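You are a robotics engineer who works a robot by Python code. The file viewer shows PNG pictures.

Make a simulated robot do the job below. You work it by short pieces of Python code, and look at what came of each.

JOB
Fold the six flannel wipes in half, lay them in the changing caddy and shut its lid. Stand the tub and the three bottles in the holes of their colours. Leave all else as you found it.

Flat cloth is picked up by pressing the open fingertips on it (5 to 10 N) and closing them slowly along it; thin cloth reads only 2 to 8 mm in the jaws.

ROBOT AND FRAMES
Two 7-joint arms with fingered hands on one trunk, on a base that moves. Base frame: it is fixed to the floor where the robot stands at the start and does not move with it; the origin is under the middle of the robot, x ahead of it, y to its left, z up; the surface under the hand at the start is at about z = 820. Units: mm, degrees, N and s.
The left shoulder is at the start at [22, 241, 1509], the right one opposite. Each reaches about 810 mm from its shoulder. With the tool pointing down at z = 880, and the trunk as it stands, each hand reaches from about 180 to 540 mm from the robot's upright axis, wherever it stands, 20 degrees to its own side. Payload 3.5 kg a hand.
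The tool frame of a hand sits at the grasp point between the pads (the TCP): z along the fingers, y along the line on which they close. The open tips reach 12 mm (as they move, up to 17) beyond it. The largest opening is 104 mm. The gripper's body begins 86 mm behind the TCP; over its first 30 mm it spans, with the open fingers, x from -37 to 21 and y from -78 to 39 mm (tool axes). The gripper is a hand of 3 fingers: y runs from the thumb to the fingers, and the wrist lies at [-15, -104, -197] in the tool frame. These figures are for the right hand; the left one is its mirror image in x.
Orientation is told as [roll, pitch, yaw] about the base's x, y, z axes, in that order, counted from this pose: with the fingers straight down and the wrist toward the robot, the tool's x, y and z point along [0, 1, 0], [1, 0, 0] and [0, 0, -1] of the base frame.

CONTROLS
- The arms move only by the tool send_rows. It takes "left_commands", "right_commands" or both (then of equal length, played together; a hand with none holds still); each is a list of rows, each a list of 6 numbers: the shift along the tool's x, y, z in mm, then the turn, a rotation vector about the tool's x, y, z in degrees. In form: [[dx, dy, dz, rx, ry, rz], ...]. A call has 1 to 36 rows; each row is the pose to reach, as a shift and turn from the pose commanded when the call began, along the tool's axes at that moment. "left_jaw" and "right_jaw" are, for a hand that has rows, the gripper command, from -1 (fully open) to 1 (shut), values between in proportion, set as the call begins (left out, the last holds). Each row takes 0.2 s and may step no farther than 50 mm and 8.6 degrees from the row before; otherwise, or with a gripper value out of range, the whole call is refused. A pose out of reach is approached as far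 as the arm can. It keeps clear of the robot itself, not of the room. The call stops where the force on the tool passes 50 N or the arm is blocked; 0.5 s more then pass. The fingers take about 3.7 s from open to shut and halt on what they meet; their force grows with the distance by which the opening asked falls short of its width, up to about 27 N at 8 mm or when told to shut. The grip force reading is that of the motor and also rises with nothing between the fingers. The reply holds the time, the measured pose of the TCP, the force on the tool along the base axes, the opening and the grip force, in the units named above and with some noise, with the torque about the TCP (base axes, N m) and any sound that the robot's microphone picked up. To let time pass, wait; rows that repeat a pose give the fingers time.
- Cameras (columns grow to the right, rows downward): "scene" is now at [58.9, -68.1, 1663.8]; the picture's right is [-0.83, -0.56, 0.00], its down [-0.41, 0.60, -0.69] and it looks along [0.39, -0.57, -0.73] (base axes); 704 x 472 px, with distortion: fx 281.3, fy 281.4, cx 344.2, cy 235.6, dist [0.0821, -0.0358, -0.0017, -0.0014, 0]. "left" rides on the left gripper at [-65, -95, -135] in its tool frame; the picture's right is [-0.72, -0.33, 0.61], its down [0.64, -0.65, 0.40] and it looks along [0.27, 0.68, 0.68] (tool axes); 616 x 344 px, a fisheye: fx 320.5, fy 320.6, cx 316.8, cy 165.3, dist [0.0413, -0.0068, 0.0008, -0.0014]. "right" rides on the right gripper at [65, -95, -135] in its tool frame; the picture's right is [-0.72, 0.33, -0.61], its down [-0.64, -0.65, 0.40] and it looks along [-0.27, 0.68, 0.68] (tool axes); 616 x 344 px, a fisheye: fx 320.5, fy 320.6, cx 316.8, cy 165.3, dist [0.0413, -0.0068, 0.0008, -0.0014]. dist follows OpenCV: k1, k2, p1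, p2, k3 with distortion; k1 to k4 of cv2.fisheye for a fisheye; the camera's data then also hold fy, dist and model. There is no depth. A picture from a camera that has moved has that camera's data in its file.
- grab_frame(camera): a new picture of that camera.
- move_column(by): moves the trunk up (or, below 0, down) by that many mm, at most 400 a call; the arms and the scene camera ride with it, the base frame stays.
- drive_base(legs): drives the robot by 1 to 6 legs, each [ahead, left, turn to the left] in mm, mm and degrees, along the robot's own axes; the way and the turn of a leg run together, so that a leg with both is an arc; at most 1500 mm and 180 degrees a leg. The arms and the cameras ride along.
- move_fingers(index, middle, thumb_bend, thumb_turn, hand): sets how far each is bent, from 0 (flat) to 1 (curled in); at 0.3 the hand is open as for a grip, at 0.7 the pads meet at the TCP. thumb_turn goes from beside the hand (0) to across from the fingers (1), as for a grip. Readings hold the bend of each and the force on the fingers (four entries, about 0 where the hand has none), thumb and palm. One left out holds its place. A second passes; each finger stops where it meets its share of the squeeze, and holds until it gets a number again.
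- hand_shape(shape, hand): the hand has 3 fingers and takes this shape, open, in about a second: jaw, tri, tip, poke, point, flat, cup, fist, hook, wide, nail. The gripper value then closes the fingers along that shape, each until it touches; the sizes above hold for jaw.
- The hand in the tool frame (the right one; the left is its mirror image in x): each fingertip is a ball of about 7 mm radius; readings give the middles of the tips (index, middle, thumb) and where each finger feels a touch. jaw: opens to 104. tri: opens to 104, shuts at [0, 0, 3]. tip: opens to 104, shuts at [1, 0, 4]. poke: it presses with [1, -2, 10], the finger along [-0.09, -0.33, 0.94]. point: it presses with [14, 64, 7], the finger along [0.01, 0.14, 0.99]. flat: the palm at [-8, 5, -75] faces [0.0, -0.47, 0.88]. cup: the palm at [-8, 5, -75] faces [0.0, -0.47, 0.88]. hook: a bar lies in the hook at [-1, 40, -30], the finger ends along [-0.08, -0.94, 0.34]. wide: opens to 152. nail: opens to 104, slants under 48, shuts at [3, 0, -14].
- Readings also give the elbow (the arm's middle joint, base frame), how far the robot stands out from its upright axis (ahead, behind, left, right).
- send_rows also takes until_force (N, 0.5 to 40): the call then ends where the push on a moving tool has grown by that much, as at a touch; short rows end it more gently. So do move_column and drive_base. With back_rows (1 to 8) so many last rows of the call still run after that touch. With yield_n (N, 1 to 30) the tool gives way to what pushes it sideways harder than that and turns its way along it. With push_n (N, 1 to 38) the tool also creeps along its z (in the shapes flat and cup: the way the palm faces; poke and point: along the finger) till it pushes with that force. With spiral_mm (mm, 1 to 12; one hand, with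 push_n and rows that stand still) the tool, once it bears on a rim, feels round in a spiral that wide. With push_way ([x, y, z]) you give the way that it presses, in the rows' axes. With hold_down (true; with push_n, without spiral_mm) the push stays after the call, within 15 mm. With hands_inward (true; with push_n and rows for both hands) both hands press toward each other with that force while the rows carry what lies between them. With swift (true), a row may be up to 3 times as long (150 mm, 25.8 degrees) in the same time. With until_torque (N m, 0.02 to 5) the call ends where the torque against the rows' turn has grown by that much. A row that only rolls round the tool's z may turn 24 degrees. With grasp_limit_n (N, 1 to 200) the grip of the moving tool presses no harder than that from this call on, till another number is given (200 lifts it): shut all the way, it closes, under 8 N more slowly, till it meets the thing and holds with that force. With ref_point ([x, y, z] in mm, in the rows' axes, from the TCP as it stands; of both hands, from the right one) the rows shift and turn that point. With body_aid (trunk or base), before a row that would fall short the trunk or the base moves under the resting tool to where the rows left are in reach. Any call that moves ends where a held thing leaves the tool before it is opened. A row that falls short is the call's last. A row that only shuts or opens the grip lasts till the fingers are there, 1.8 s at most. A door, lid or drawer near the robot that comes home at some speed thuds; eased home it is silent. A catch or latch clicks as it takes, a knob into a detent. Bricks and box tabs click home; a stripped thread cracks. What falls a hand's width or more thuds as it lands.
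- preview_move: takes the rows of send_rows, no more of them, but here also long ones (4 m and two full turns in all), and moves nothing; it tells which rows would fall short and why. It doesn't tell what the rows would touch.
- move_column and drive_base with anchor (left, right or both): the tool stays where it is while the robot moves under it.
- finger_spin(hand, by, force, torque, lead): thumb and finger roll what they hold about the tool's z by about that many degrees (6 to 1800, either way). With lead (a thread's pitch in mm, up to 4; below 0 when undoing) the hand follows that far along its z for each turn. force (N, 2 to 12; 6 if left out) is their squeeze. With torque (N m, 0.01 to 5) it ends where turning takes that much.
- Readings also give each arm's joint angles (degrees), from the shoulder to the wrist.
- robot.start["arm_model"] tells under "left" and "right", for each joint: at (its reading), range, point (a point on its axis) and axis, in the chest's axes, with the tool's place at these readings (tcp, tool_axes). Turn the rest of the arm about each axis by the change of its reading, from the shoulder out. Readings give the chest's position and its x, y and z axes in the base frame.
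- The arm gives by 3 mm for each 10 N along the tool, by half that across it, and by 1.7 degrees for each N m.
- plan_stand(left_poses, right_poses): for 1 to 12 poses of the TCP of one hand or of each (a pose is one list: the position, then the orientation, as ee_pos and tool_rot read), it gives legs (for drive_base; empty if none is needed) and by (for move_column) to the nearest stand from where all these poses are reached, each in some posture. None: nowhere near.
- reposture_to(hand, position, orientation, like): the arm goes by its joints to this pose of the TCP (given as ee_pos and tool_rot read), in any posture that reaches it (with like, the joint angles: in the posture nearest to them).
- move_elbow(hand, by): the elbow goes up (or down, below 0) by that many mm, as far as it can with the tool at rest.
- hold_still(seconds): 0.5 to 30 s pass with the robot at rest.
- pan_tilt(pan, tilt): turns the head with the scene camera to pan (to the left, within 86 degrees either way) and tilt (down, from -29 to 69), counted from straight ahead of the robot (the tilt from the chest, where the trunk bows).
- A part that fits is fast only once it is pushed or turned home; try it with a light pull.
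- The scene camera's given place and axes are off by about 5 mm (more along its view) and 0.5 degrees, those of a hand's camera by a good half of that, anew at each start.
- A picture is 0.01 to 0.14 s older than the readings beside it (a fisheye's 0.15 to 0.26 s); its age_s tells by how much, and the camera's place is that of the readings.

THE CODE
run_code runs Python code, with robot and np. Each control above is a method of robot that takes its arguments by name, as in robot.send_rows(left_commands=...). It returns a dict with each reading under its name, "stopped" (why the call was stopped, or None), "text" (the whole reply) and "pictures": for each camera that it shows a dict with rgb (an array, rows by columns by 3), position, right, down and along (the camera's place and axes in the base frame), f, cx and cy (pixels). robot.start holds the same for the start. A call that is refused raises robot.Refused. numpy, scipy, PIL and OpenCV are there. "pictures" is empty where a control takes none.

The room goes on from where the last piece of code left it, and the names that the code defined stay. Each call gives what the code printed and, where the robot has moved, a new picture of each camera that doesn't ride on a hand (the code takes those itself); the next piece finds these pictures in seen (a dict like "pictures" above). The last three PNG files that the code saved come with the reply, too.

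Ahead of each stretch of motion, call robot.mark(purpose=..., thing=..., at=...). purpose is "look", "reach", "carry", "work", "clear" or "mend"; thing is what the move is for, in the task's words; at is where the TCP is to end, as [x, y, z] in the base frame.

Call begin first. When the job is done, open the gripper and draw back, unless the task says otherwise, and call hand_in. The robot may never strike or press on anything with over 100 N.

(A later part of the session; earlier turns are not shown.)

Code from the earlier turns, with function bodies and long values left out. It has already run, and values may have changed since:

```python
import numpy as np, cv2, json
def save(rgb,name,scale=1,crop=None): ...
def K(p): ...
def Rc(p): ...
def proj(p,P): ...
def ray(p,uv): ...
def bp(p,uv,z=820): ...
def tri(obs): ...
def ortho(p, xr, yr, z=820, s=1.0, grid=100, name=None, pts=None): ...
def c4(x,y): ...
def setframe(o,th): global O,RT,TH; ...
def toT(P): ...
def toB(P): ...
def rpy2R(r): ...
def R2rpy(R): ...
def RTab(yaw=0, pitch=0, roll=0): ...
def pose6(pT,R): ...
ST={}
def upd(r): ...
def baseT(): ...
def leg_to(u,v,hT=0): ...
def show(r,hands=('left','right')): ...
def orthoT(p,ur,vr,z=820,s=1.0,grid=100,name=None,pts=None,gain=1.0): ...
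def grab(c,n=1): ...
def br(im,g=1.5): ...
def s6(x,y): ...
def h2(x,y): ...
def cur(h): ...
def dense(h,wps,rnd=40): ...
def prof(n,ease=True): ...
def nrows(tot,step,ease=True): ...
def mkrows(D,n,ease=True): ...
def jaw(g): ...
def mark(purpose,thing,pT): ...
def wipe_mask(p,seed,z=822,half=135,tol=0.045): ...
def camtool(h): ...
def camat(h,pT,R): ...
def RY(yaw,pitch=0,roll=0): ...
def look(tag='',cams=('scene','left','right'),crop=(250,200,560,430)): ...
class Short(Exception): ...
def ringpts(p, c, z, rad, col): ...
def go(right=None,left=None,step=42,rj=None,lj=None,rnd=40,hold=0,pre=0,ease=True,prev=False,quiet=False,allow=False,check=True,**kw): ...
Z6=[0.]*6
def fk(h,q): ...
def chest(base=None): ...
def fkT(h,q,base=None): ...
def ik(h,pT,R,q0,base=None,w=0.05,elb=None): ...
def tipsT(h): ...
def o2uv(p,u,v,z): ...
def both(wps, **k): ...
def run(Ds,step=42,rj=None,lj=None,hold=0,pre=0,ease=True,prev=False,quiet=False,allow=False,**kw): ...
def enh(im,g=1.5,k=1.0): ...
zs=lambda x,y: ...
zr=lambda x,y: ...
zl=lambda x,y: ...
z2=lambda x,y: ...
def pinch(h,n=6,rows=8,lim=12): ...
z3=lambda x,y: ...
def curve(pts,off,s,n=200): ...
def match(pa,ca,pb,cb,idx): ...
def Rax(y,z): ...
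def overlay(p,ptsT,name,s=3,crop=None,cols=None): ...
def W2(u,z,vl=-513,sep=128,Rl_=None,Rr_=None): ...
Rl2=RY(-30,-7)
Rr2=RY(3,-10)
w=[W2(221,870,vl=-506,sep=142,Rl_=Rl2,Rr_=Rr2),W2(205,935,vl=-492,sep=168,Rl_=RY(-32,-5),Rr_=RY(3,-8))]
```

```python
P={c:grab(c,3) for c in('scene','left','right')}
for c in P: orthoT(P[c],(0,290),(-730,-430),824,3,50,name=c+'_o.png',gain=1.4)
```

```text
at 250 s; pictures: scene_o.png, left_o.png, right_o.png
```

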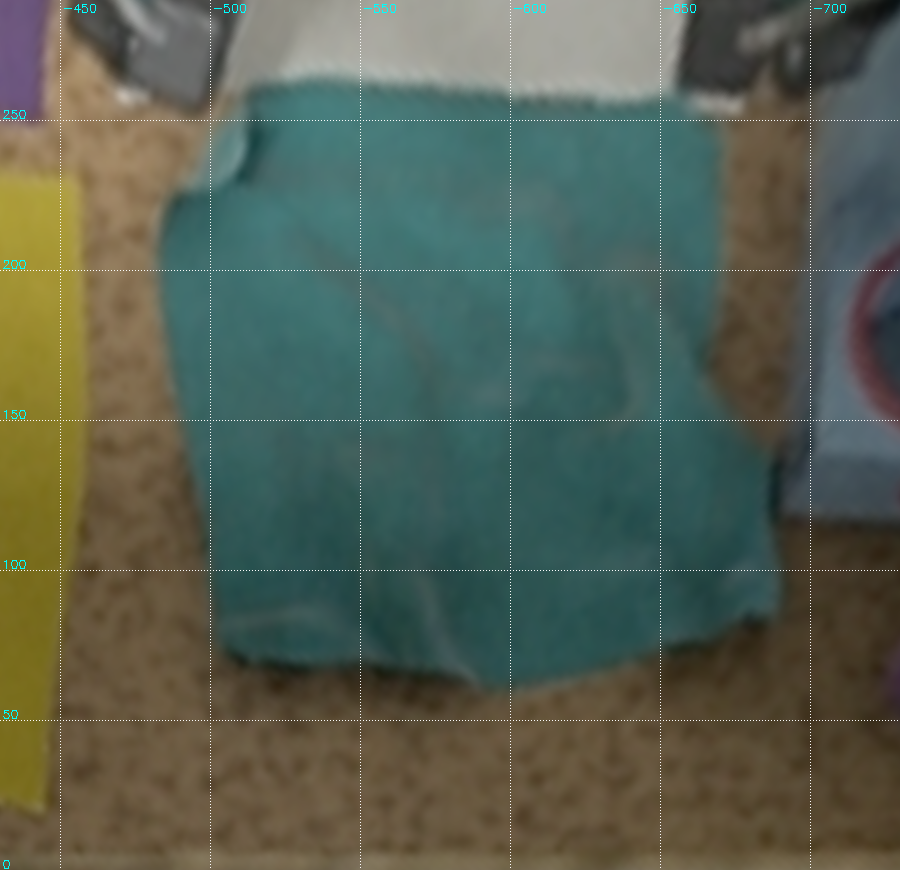

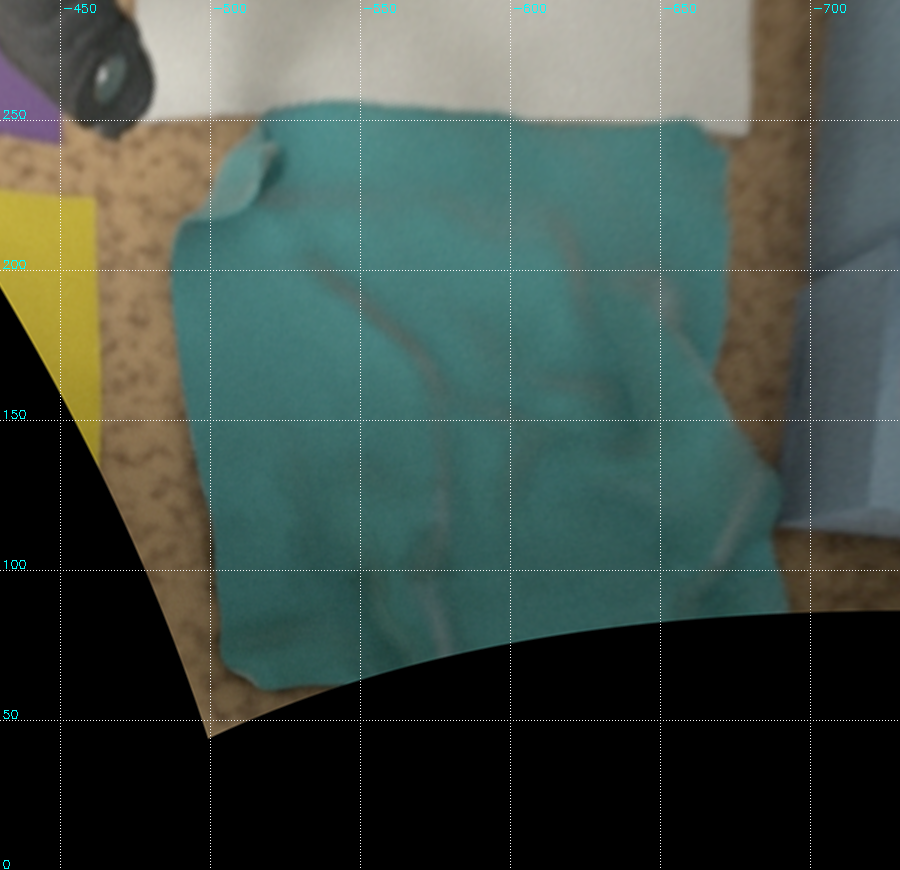

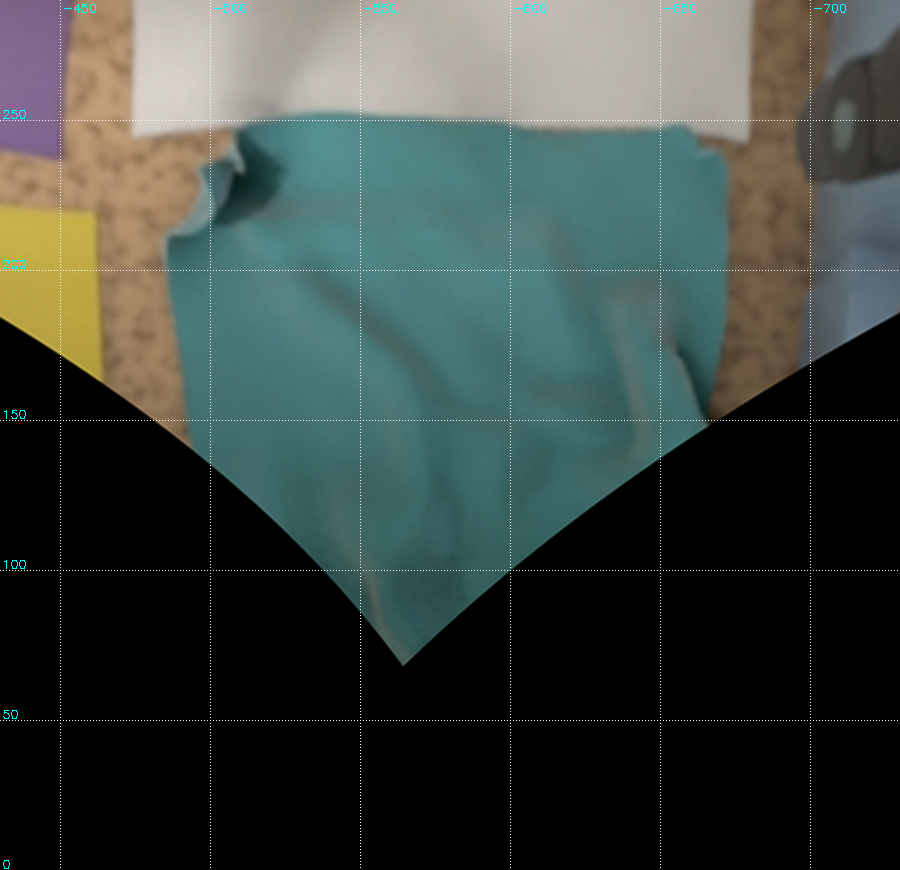

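```python
mark('mend','teal wipe',[152,-653,833])
Rl=RY(-35,0);Rr=RY(5,0)
both([(np.array([205,-525,880]),Rl,np.array([158,-654,880]),Rr),(np.array([208,-541,838]),Rl,np.array([152,-653,838]),Rr)],step=30,lj=jaw(4),rj=jaw(20),hold=1)
r=robot.send_rows(right_commands=[Z6]*3,push_n=4);show(r,['right'])
r=robot.send_rows(right_commands=[Z6]*12,push_n=4,right_jaw=jaw(96),hold_down=True);show(r,['right'])
P=look(crop=(170,170,370,370))
```

```text
t 252.0 stopped None base [-339.2 -412.9  -24.5] chest z 1319.9 out [600.0, 240.0, 400.0, 340.0]
  left T [ 208.6 -540.7  837.5] rpyT [  0.    0.2 -34.8] F [-0.7 -0.4  0.3] gap 6.3 grip 4.4 elbowT [  32.4 -225.7 1132. ]
  right T [ 151.1 -653.5  838.5] rpyT [-0.1  0.3  5.1] F [0.2 0.1 0.4] gap 18.5 grip 0.1 elbowT [-195.1 -771.4 1136. ]
t 253.1 stopped None base [-339.2 -412.9  -24.5] chest z 1319.9 out [600.0, 240.0, 400.0, 330.0]
  right T [ 151.  -653.9  834.4] rpyT [-0.1  0.3  5.1] F [0.2 0.1 0.4] gap 18.6 grip 0.0 elbowT [-194.7 -769.2 1135. ]
  > left_mean force: [-0.79, -0.3, 0.29]
  > right_mean force: [0.23, 0.07, 0.53]
t 256.5 stopped None base [-339.2 -412.9  -24.5] chest z 1319.9 out [620.0, 240.0, 400.0, 330.0]
  right T [ 152.6 -653.2  832. ] rpyT [-0.1  0.1  5.1] F [1.1 0.6 4. ] gap 94.1 grip 0.4 elbowT [-193.7 -765.7 1134. ]
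  > left_mean force: [-0.76, -0.32, 0.28]
  > right_mean force: [0.81, -0.1, 3.71]
at 257 s; pictures: scene, s.png, left.png, right.png
```

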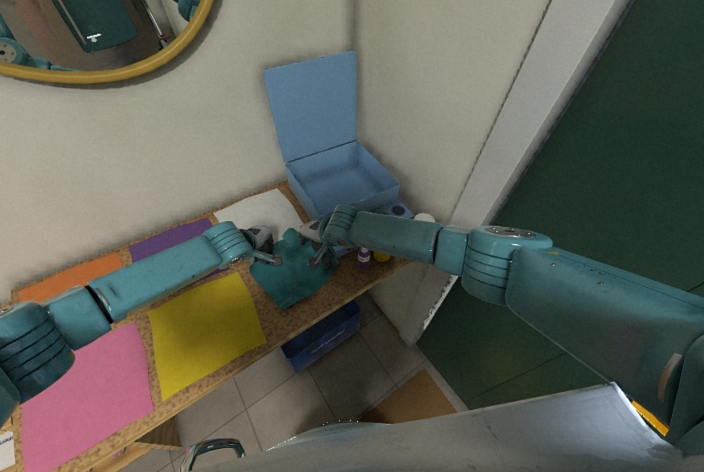

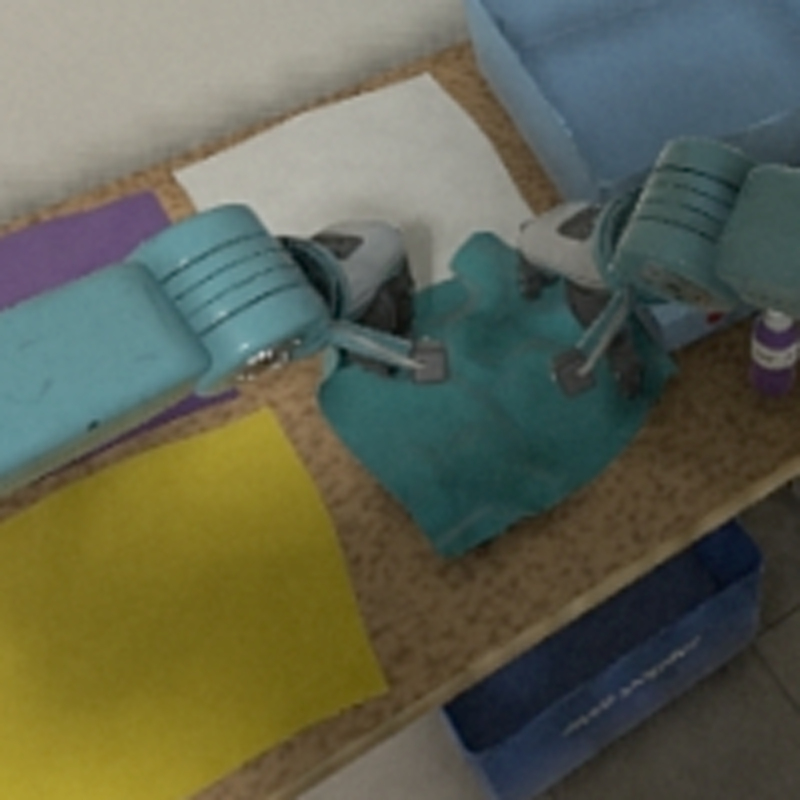

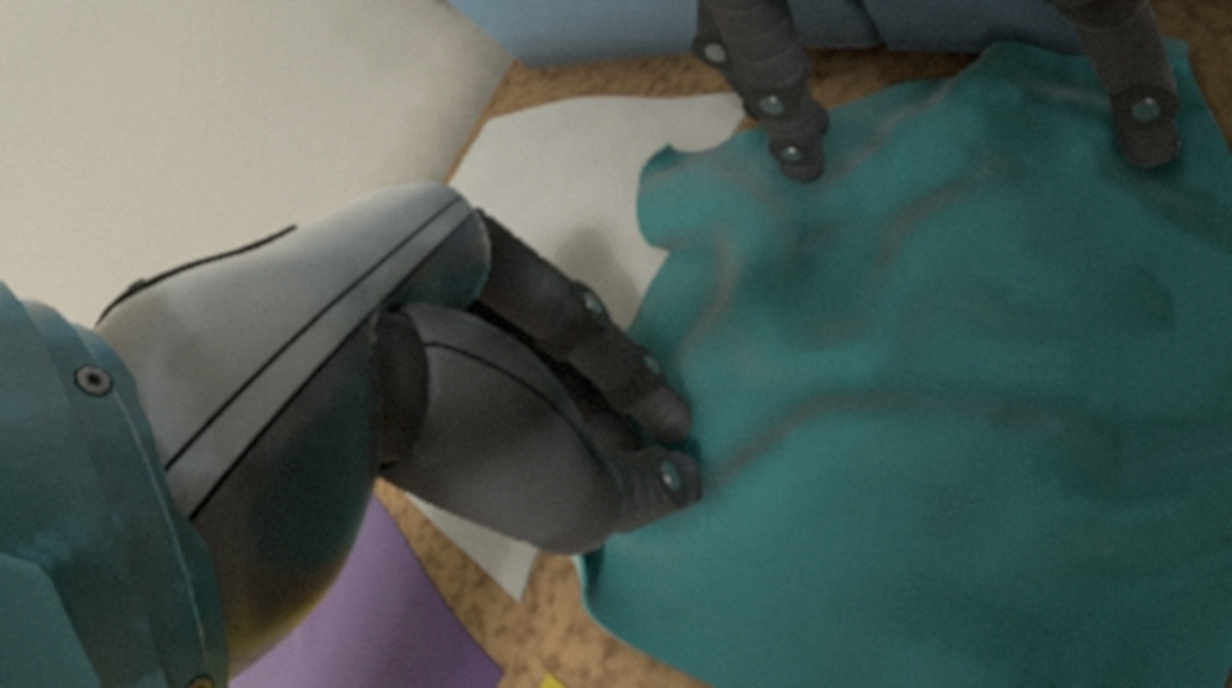

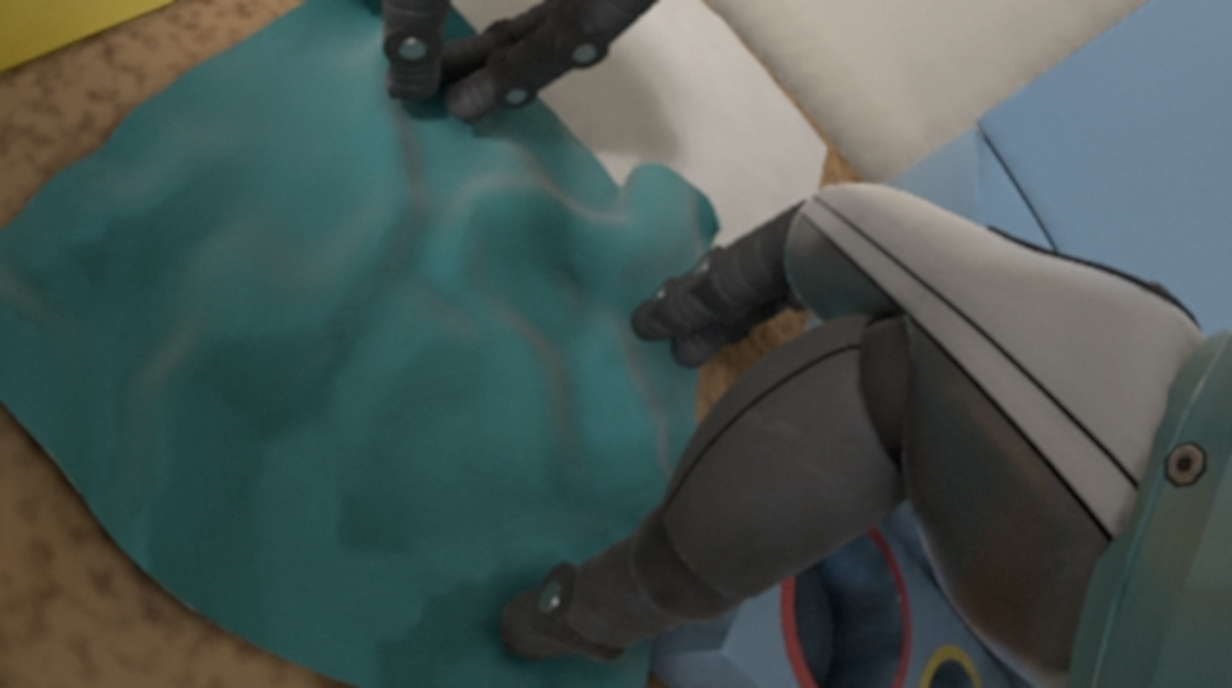

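```python
for c in P: orthoT(P[c],(0,320),(-730,-430),824,2.5,50,name=c+'_o.png',gain=1.5)
print(tipsT('right'),ST['right_finger_forces'] if 'right_finger_forces' in ST else [k for k in ST if 'right' in k])
```

```text
[[ 207.3 -642.8  828.1]
 [ 210.  -660.   828.8]
 [ 104.3 -657.5  828.7]] ['right_ee_pos', 'right_tool_rot', 'right_wrist_force', 'right_moment', 'right_finger_gap', 'right_grip_force', 'right_shape', 'right_bend', 'right_finger forces', 'right_fingertips', 'right_joint angles', 'right_elbow', "right joints allow a turn about the tool's z of", 'right_touch', 'right_mean force', 'stopped in row 7 (right hand)', 'right hand out of reach, approached as far as the arm can', 'right_still pressing with']
at 257 s; pictures: scene_o.png, left_o.png, right_o.png
```

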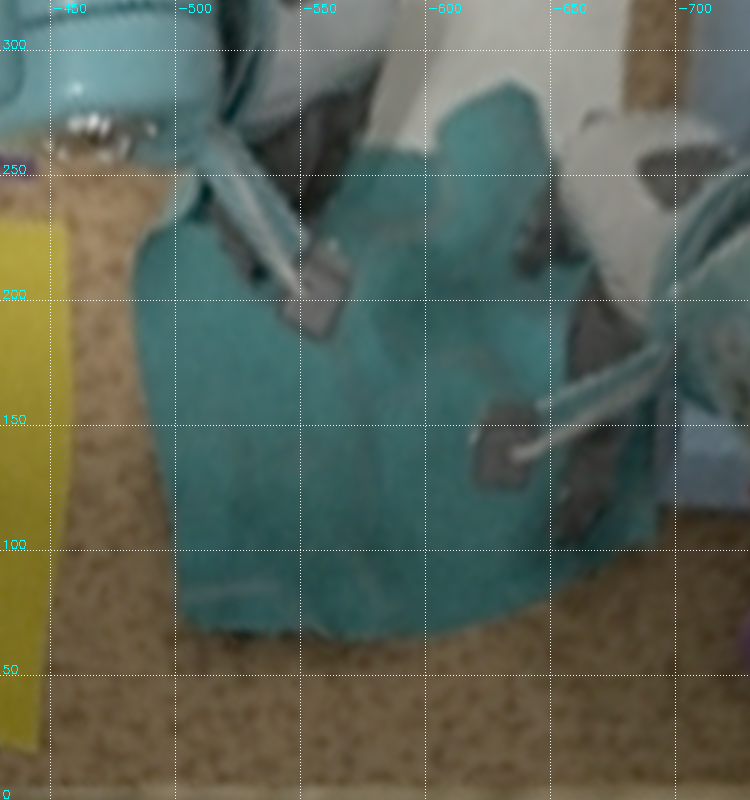

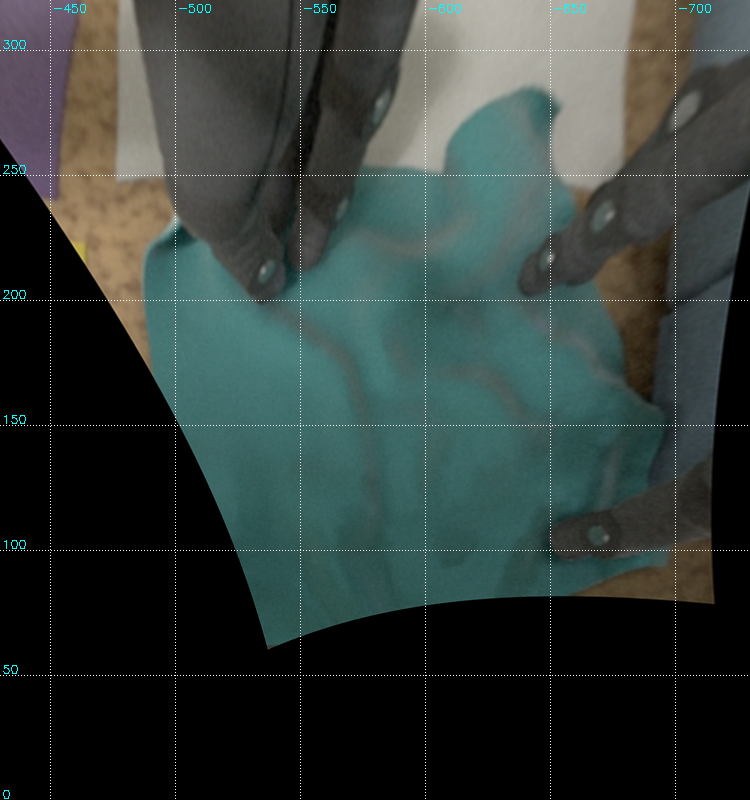

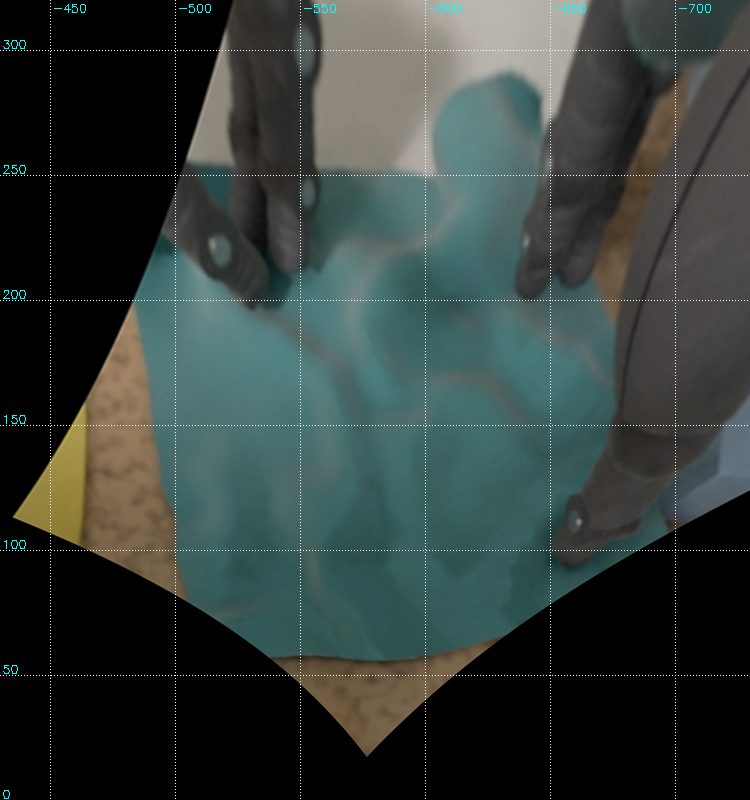

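```python
p,R=cur('right')
go(right=[(p+[-34,-1,0],R)],step=12,push_n=4,hold_down=True)
p,R=cur('left')
go(left=[([214,-533,833.5],R),([250,-487,833.5],R),([262,-474,845],R),([250,-485,880],R)],step=16,rnd=10)
P=look(crop=(170,170,370,370))
for c in ('scene','left'): orthoT(P[c],(0,320),(-730,-430),824,2.5,50,name=c+'_o.png',gain=1.5)
```

```text
t 257.8 stopped None base [-339.2 -412.9  -24.5] chest z 1319.9 out [600.0, 240.0, 400.0, 370.0]
  right T [ 119.  -653.9  832. ] rpyT [0.  0.1 5.1] F [2.5 0.6 3.7] gap 93.9 grip 0.3 elbowT [-221.  -792.1 1124. ]
t 260.1 stopped None base [-339.2 -412.9  -24.5] chest z 1320.3 out [620.0, 240.0, 450.0, 370.0]
  left T [ 250.1 -485.7  880.7] rpyT [ -0.    0.1 -34.7] F [-0.5 -0.7  0.1] gap 4.5 grip 0.1 elbowT [  51.5 -176.7 1162. ]
at 260 s; pictures: scene, right.png, scene_o.png, left_o.png
```

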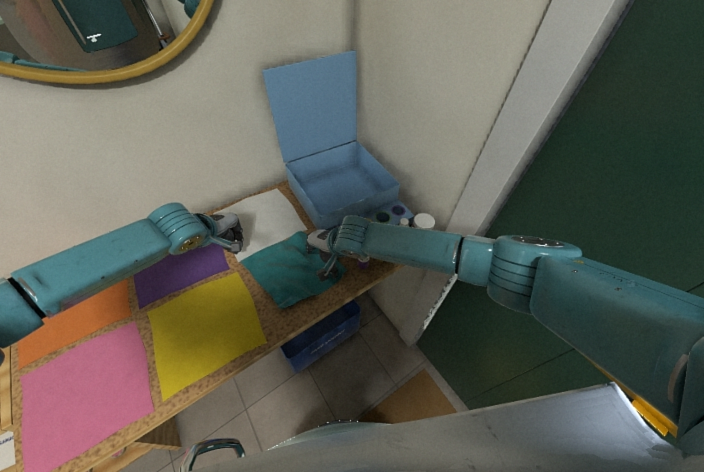

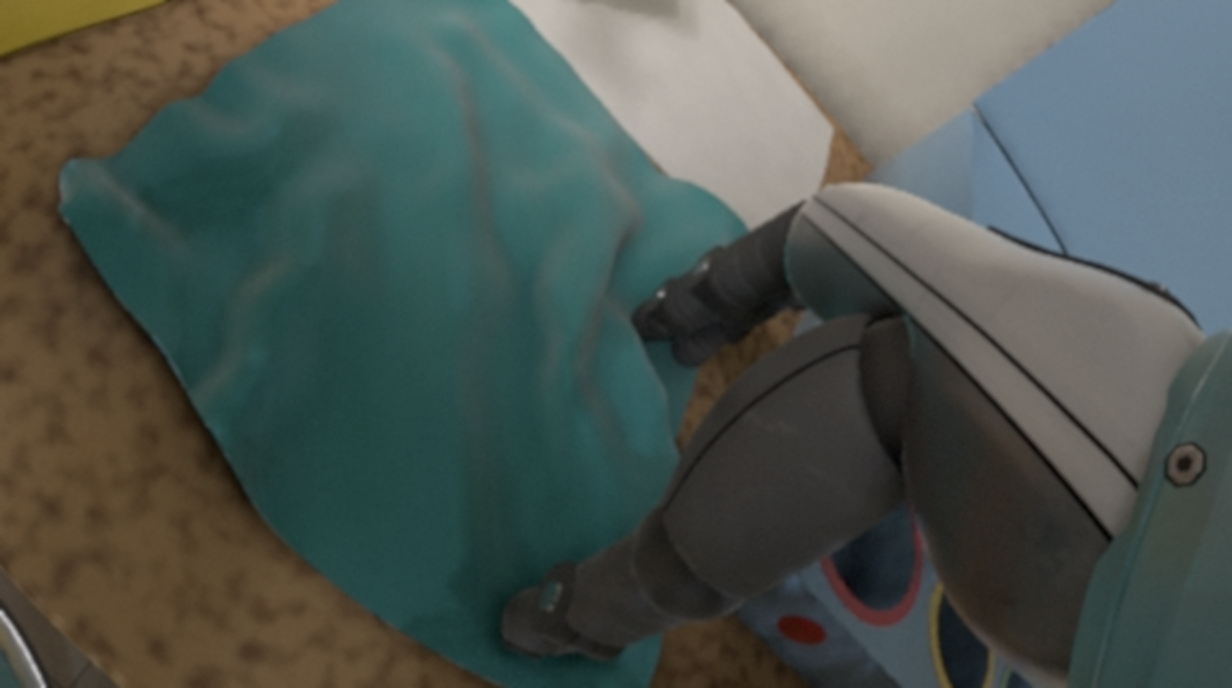

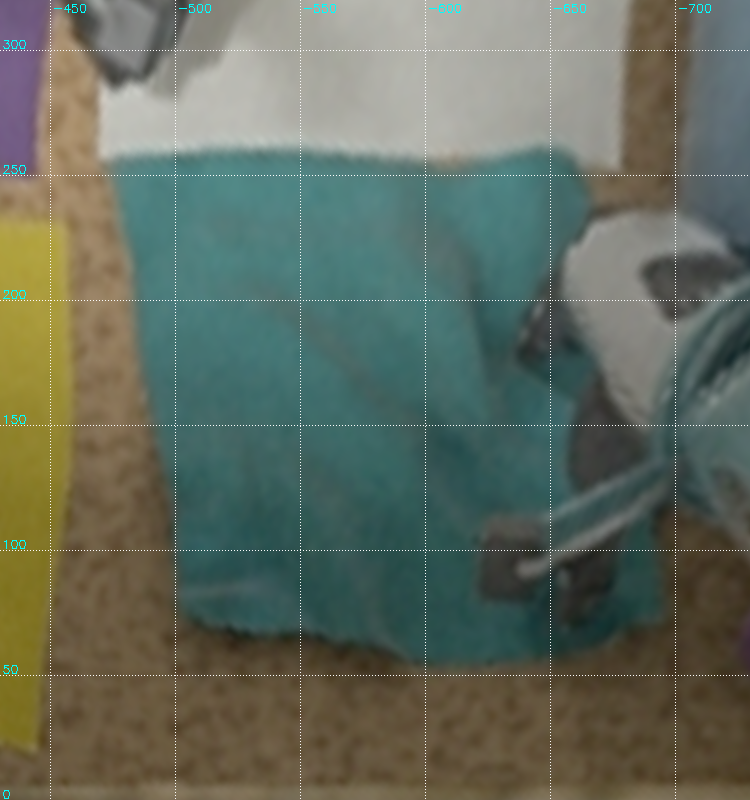

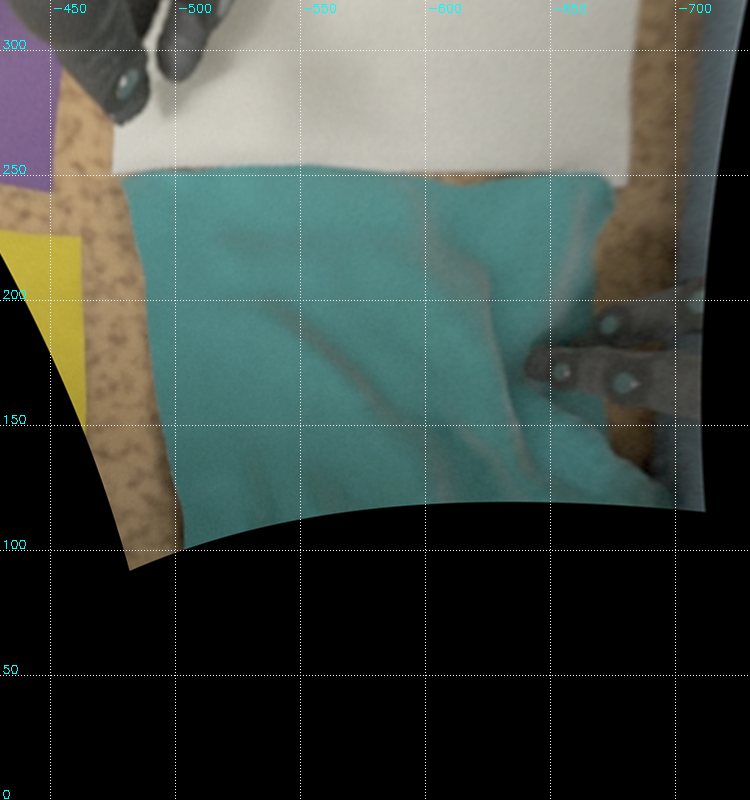

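```python
mark('reach','teal wipe',[146,-654,838])
Rl=RY(-22,0);Rr=RY(6,0)
pl,Rl0=cur('left');pr,Rr0=cur('right')
both([(pl+[-25,-8,0],Rl0,pr+[0,0,28],Rr0),(np.array([152,-520,868]),Rl,np.array([143,-653,868]),Rr)],step=30,lj=jaw(34))
r=robot.send_rows(right_commands=[Z6]*2,right_jaw=jaw(34));upd(r)
P={c:grab(c,3) for c in('scene','left','right')}
for c in P: orthoT(P[c],(0,290),(-730,-430),824,2.5,50,name=c+'_o.png',gain=1.5)
print(ST['right_finger_gap'],ST['left_finger_gap'])
```

```text
t 261.6 stopped None base [-339.2 -412.9  -24.5] chest z 1320.6 out [610.0, 240.0, 420.0, 360.0]
  left T [ 151.7 -519.4  868.4] rpyT [ -0.2  -0.1 -22.1] F [ 0.1 -0.8  0.8] gap 34.0 grip 0.1 elbowT [  24.4 -193.6 1122. ]
  right T [ 141.6 -653.4  865.5] rpyT [-0.1  0.3  6.1] F [-0.2  0.3  0.2] gap 95.9 grip 0.0 elbowT [-204.6 -791.1 1141. ]
33.2 34.0
at 264 s; pictures: scene, scene_o.png, left_o.png, right_o.png
```

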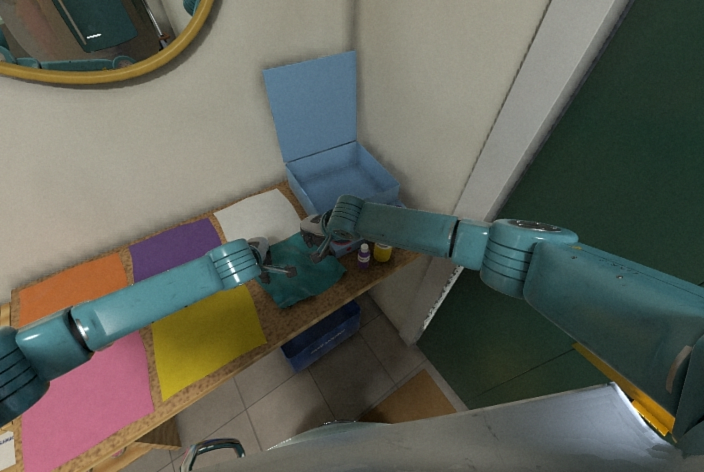

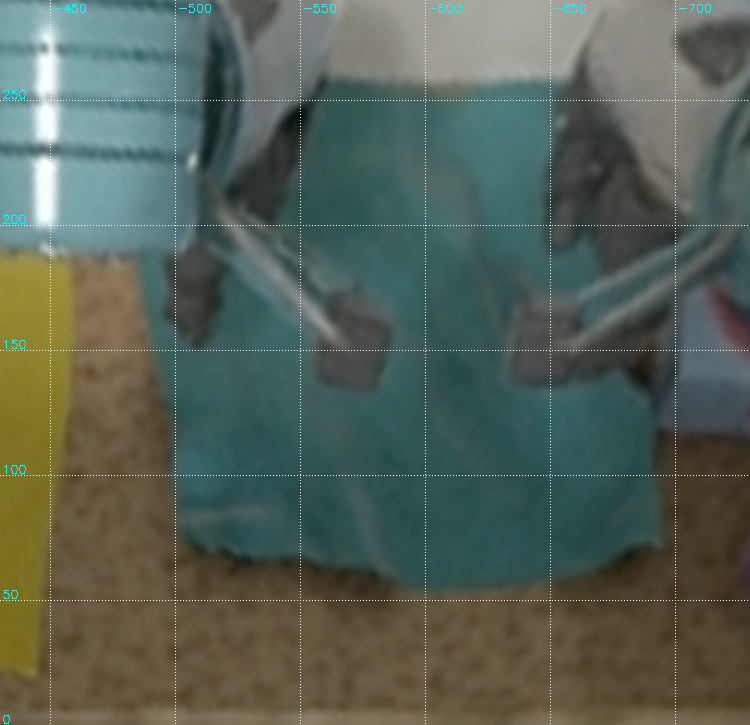

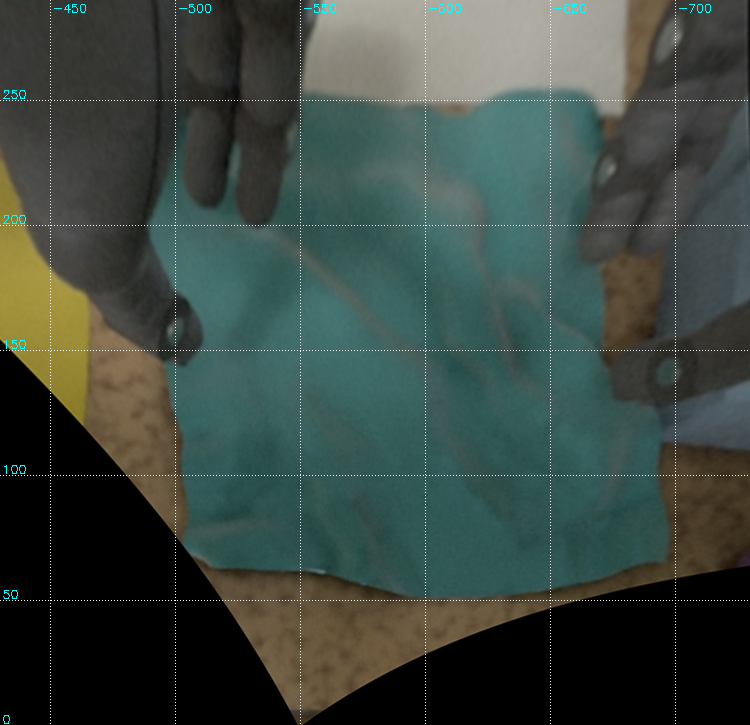

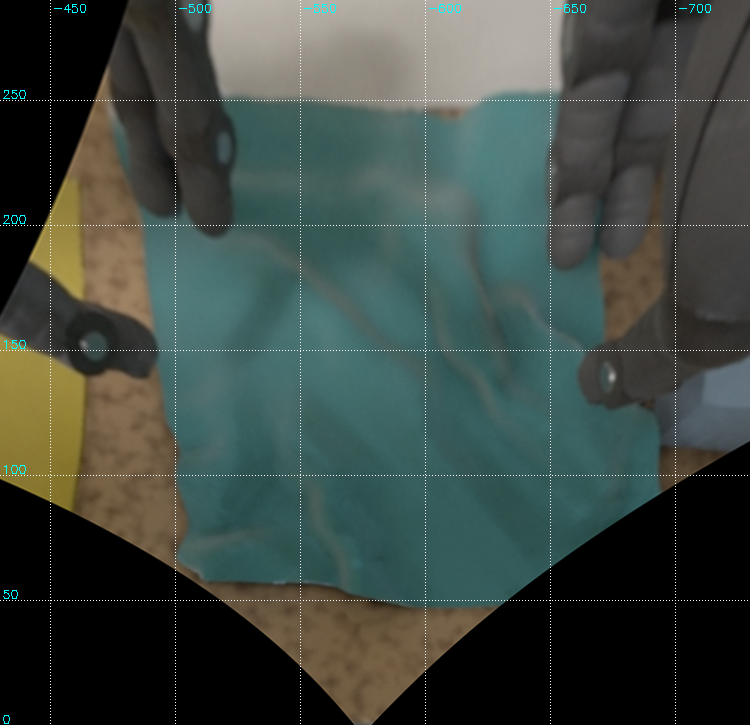

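```python
both([(np.array([149,-524,836]),Rl,np.array([150,-652,836]),Rr)],step=20)
mark('work','teal wipe',[150,-652,880])
pinch(('left','right'))
pl,_=cur('left');pr,_=cur('right')
both([(np.array([pl[0],pl[1]-1,880]),Rl,np.array([pr[0],pr[1]+1,880]),Rr)],step=16)
P=look(crop=(170,170,370,370));print(ST['right_fingertips'],ST['left_fingertips'])
```

```text
t 264.4 stopped None base [-339.2 -412.9  -24.5] chest z 1320.6 out [610.0, 240.0, 410.0, 340.0]
  left T [ 149.1 -524.   835. ] rpyT [ -0.1   0.  -22.2] F [ 0.  -0.1  1.2] gap 34.0 grip 0.1 elbowT [  13.4 -205.5 1110. ]
  right T [ 150.8 -652.2  836.1] rpyT [ 0.1 -0.1  6. ] F [0.3 0.2 0.6] gap 33.5 grip 0.0 elbowT [-197.9 -769.1 1132. ]
pressed at [832.4, 832.5] [7.0, 6.1] tries 2
t 270.0 stopped None base [-339.2 -412.9  -24.5] chest z 1320.6 out [590.0, 240.0, 400.0, 330.0]
  left T [ 147.  -525.6  831.8] rpyT [  0.1   0.1 -22.2] F [-2.4 -1.3  6.4] gap 0.0 grip 11.9 elbowT [  12.1 -208.  1108. ]
  right T [ 151.1 -651.4  832.3] rpyT [ 0.1 -0.4  6.1] F [1.  0.8 5.1] gap 0.0 grip 11.7 elbowT [-196.9 -765.6 1131. ]
  > left_mean force: [-2.42, -0.23, 6.02]
  > right_mean force: [0.17, 0.17, 5.43]
  tips [[-2.0, 0.3, 3.7], [10.6, -1.9, 3.1], [1.5, -14.2, 3.1]] [0.71, 0.72, 0.64, 1.0]
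  tips [[3.7, -0.7, 2.6], [-11.3, -1.9, 3.8], [-0.9, -14.8, 3.1]] [0.71, 0.72, 0.65, 1.0]
t 271.6 stopped None base [-339.2 -412.9  -24.5] chest z 1320.6 out [590.0, 240.0, 420.0, 350.0]
  left T [ 149.  -524.4  877.9] rpyT [  0.3   0.  -22.1] F [-0.5 -0.7  0.3] gap 0.0 grip 12.5 elbowT [  22.7 -198.4 1121. ]
  right T [ 150.5 -651.7  876.8] rpyT [-0.   0.4  6. ] F [ 0.1  0.4 -0.1] gap 0.0 grip 12.0 elbowT [-198.5 -787.1 1144. ]
[[3.7, -0.7, 2.6], [-11.3, -1.9, 3.8], [-0.6, -13.9, 3.3]] [[-2.0, 0.3, 3.7], [10.6, -1.9, 3.1], [1.8, -13.3, 3.1]]
at 272 s; pictures: scene, s.png, left.png, right.png
```

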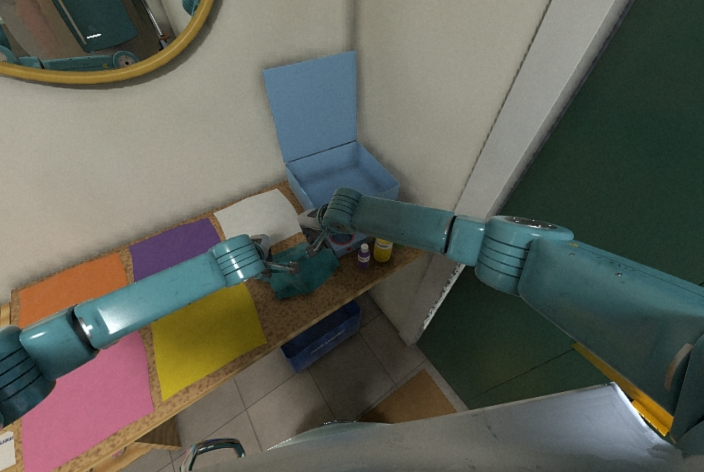

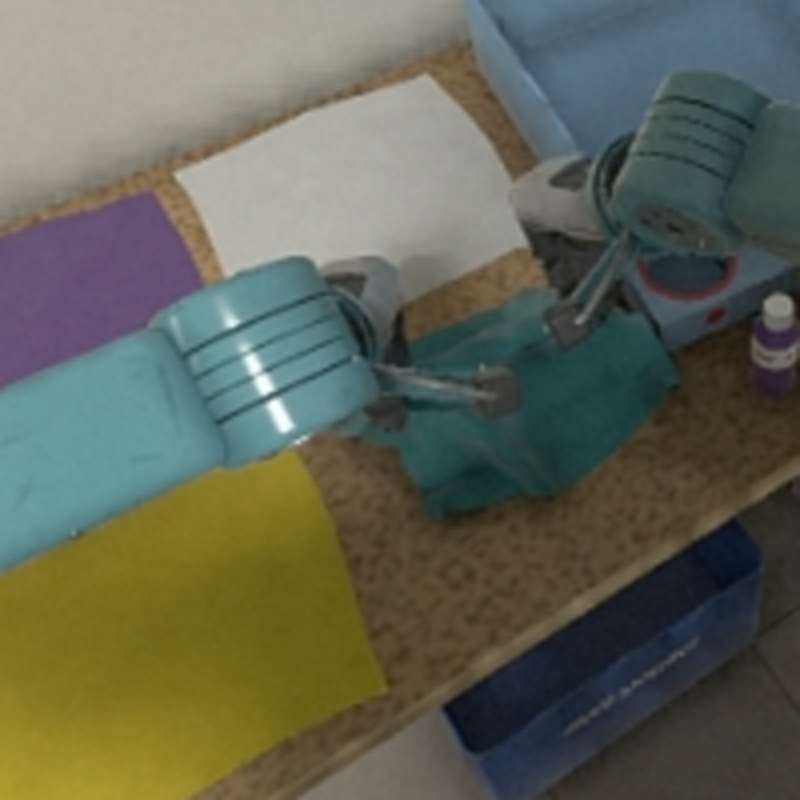

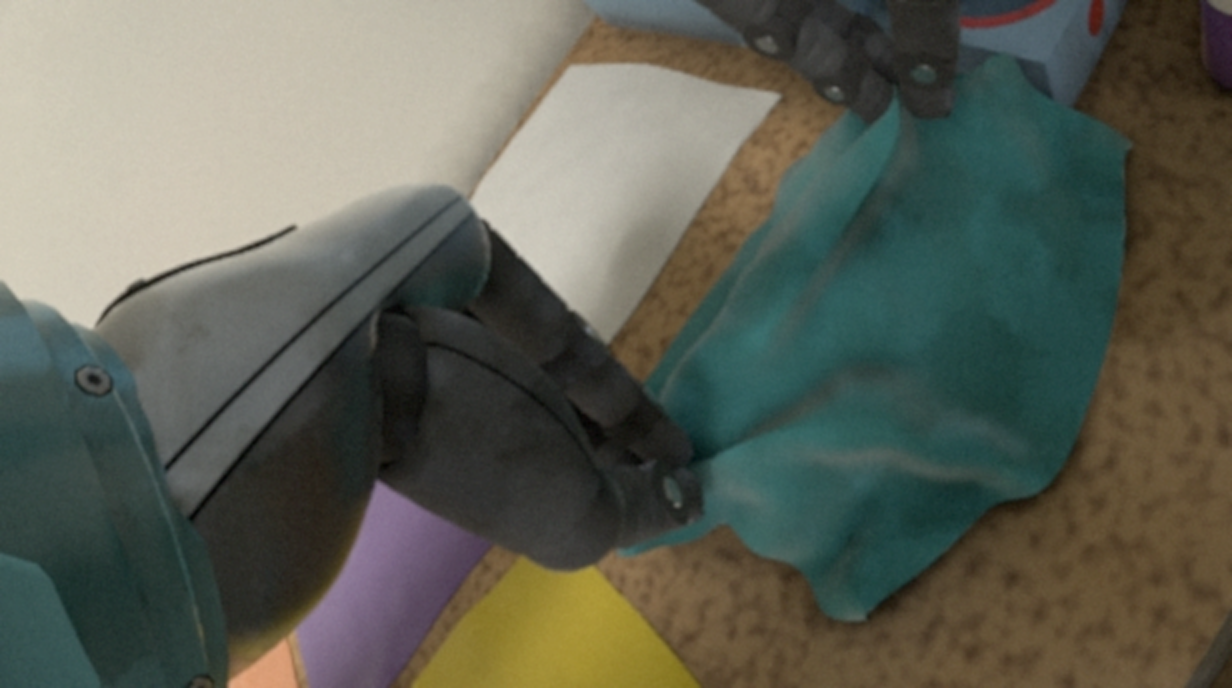

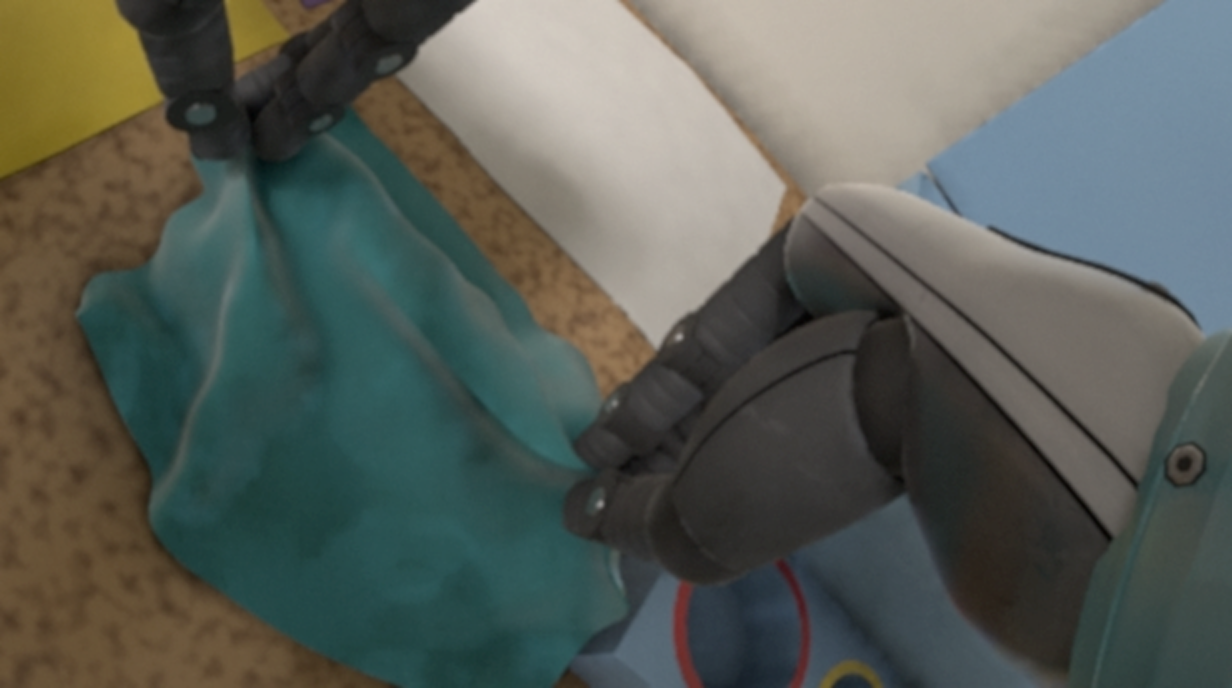

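```python
mark('work','teal wipe',[175,-650,1020])
both([(np.array([152,-519,950]),Rl,np.array([153,-652,950]),Rr),(np.array([175,-516,1020]),Rl,np.array([175,-652,1020]),Rr)],step=24,hold=1)
P=look(crop=(170,150,370,350));print(ST['right_fingertips'],ST['left_fingertips'])
```

```text
t 274.2 stopped None base [-339.3 -413.   -24.5] chest z 1320.2 out [620.0, 240.0, 440.0, 360.0]
  left T [ 174.9 -516.  1019.8] rpyT [ -0.1  -0.1 -21.8] F [-1.  -0.6  0.8] gap 0.0 grip 11.9 elbowT [  60.8 -186.3 1176. ]
  right T [ 175.4 -651.2 1020.3] rpyT [-0.1  0.2  5.9] F [0.3 0.3 0. ] gap 0.0 grip 11.9 elbowT [-172.6 -809.4 1205. ]
[[3.7, -0.7, 2.6], [-11.3, -1.9, 3.8], [-0.6, -13.9, 3.3]] [[-2.0, 0.3, 3.7], [10.6, -2.5, 2.0], [1.8, -13.3, 3.1]]
at 275 s; pictures: scene, s.png, left.png, right.png
```

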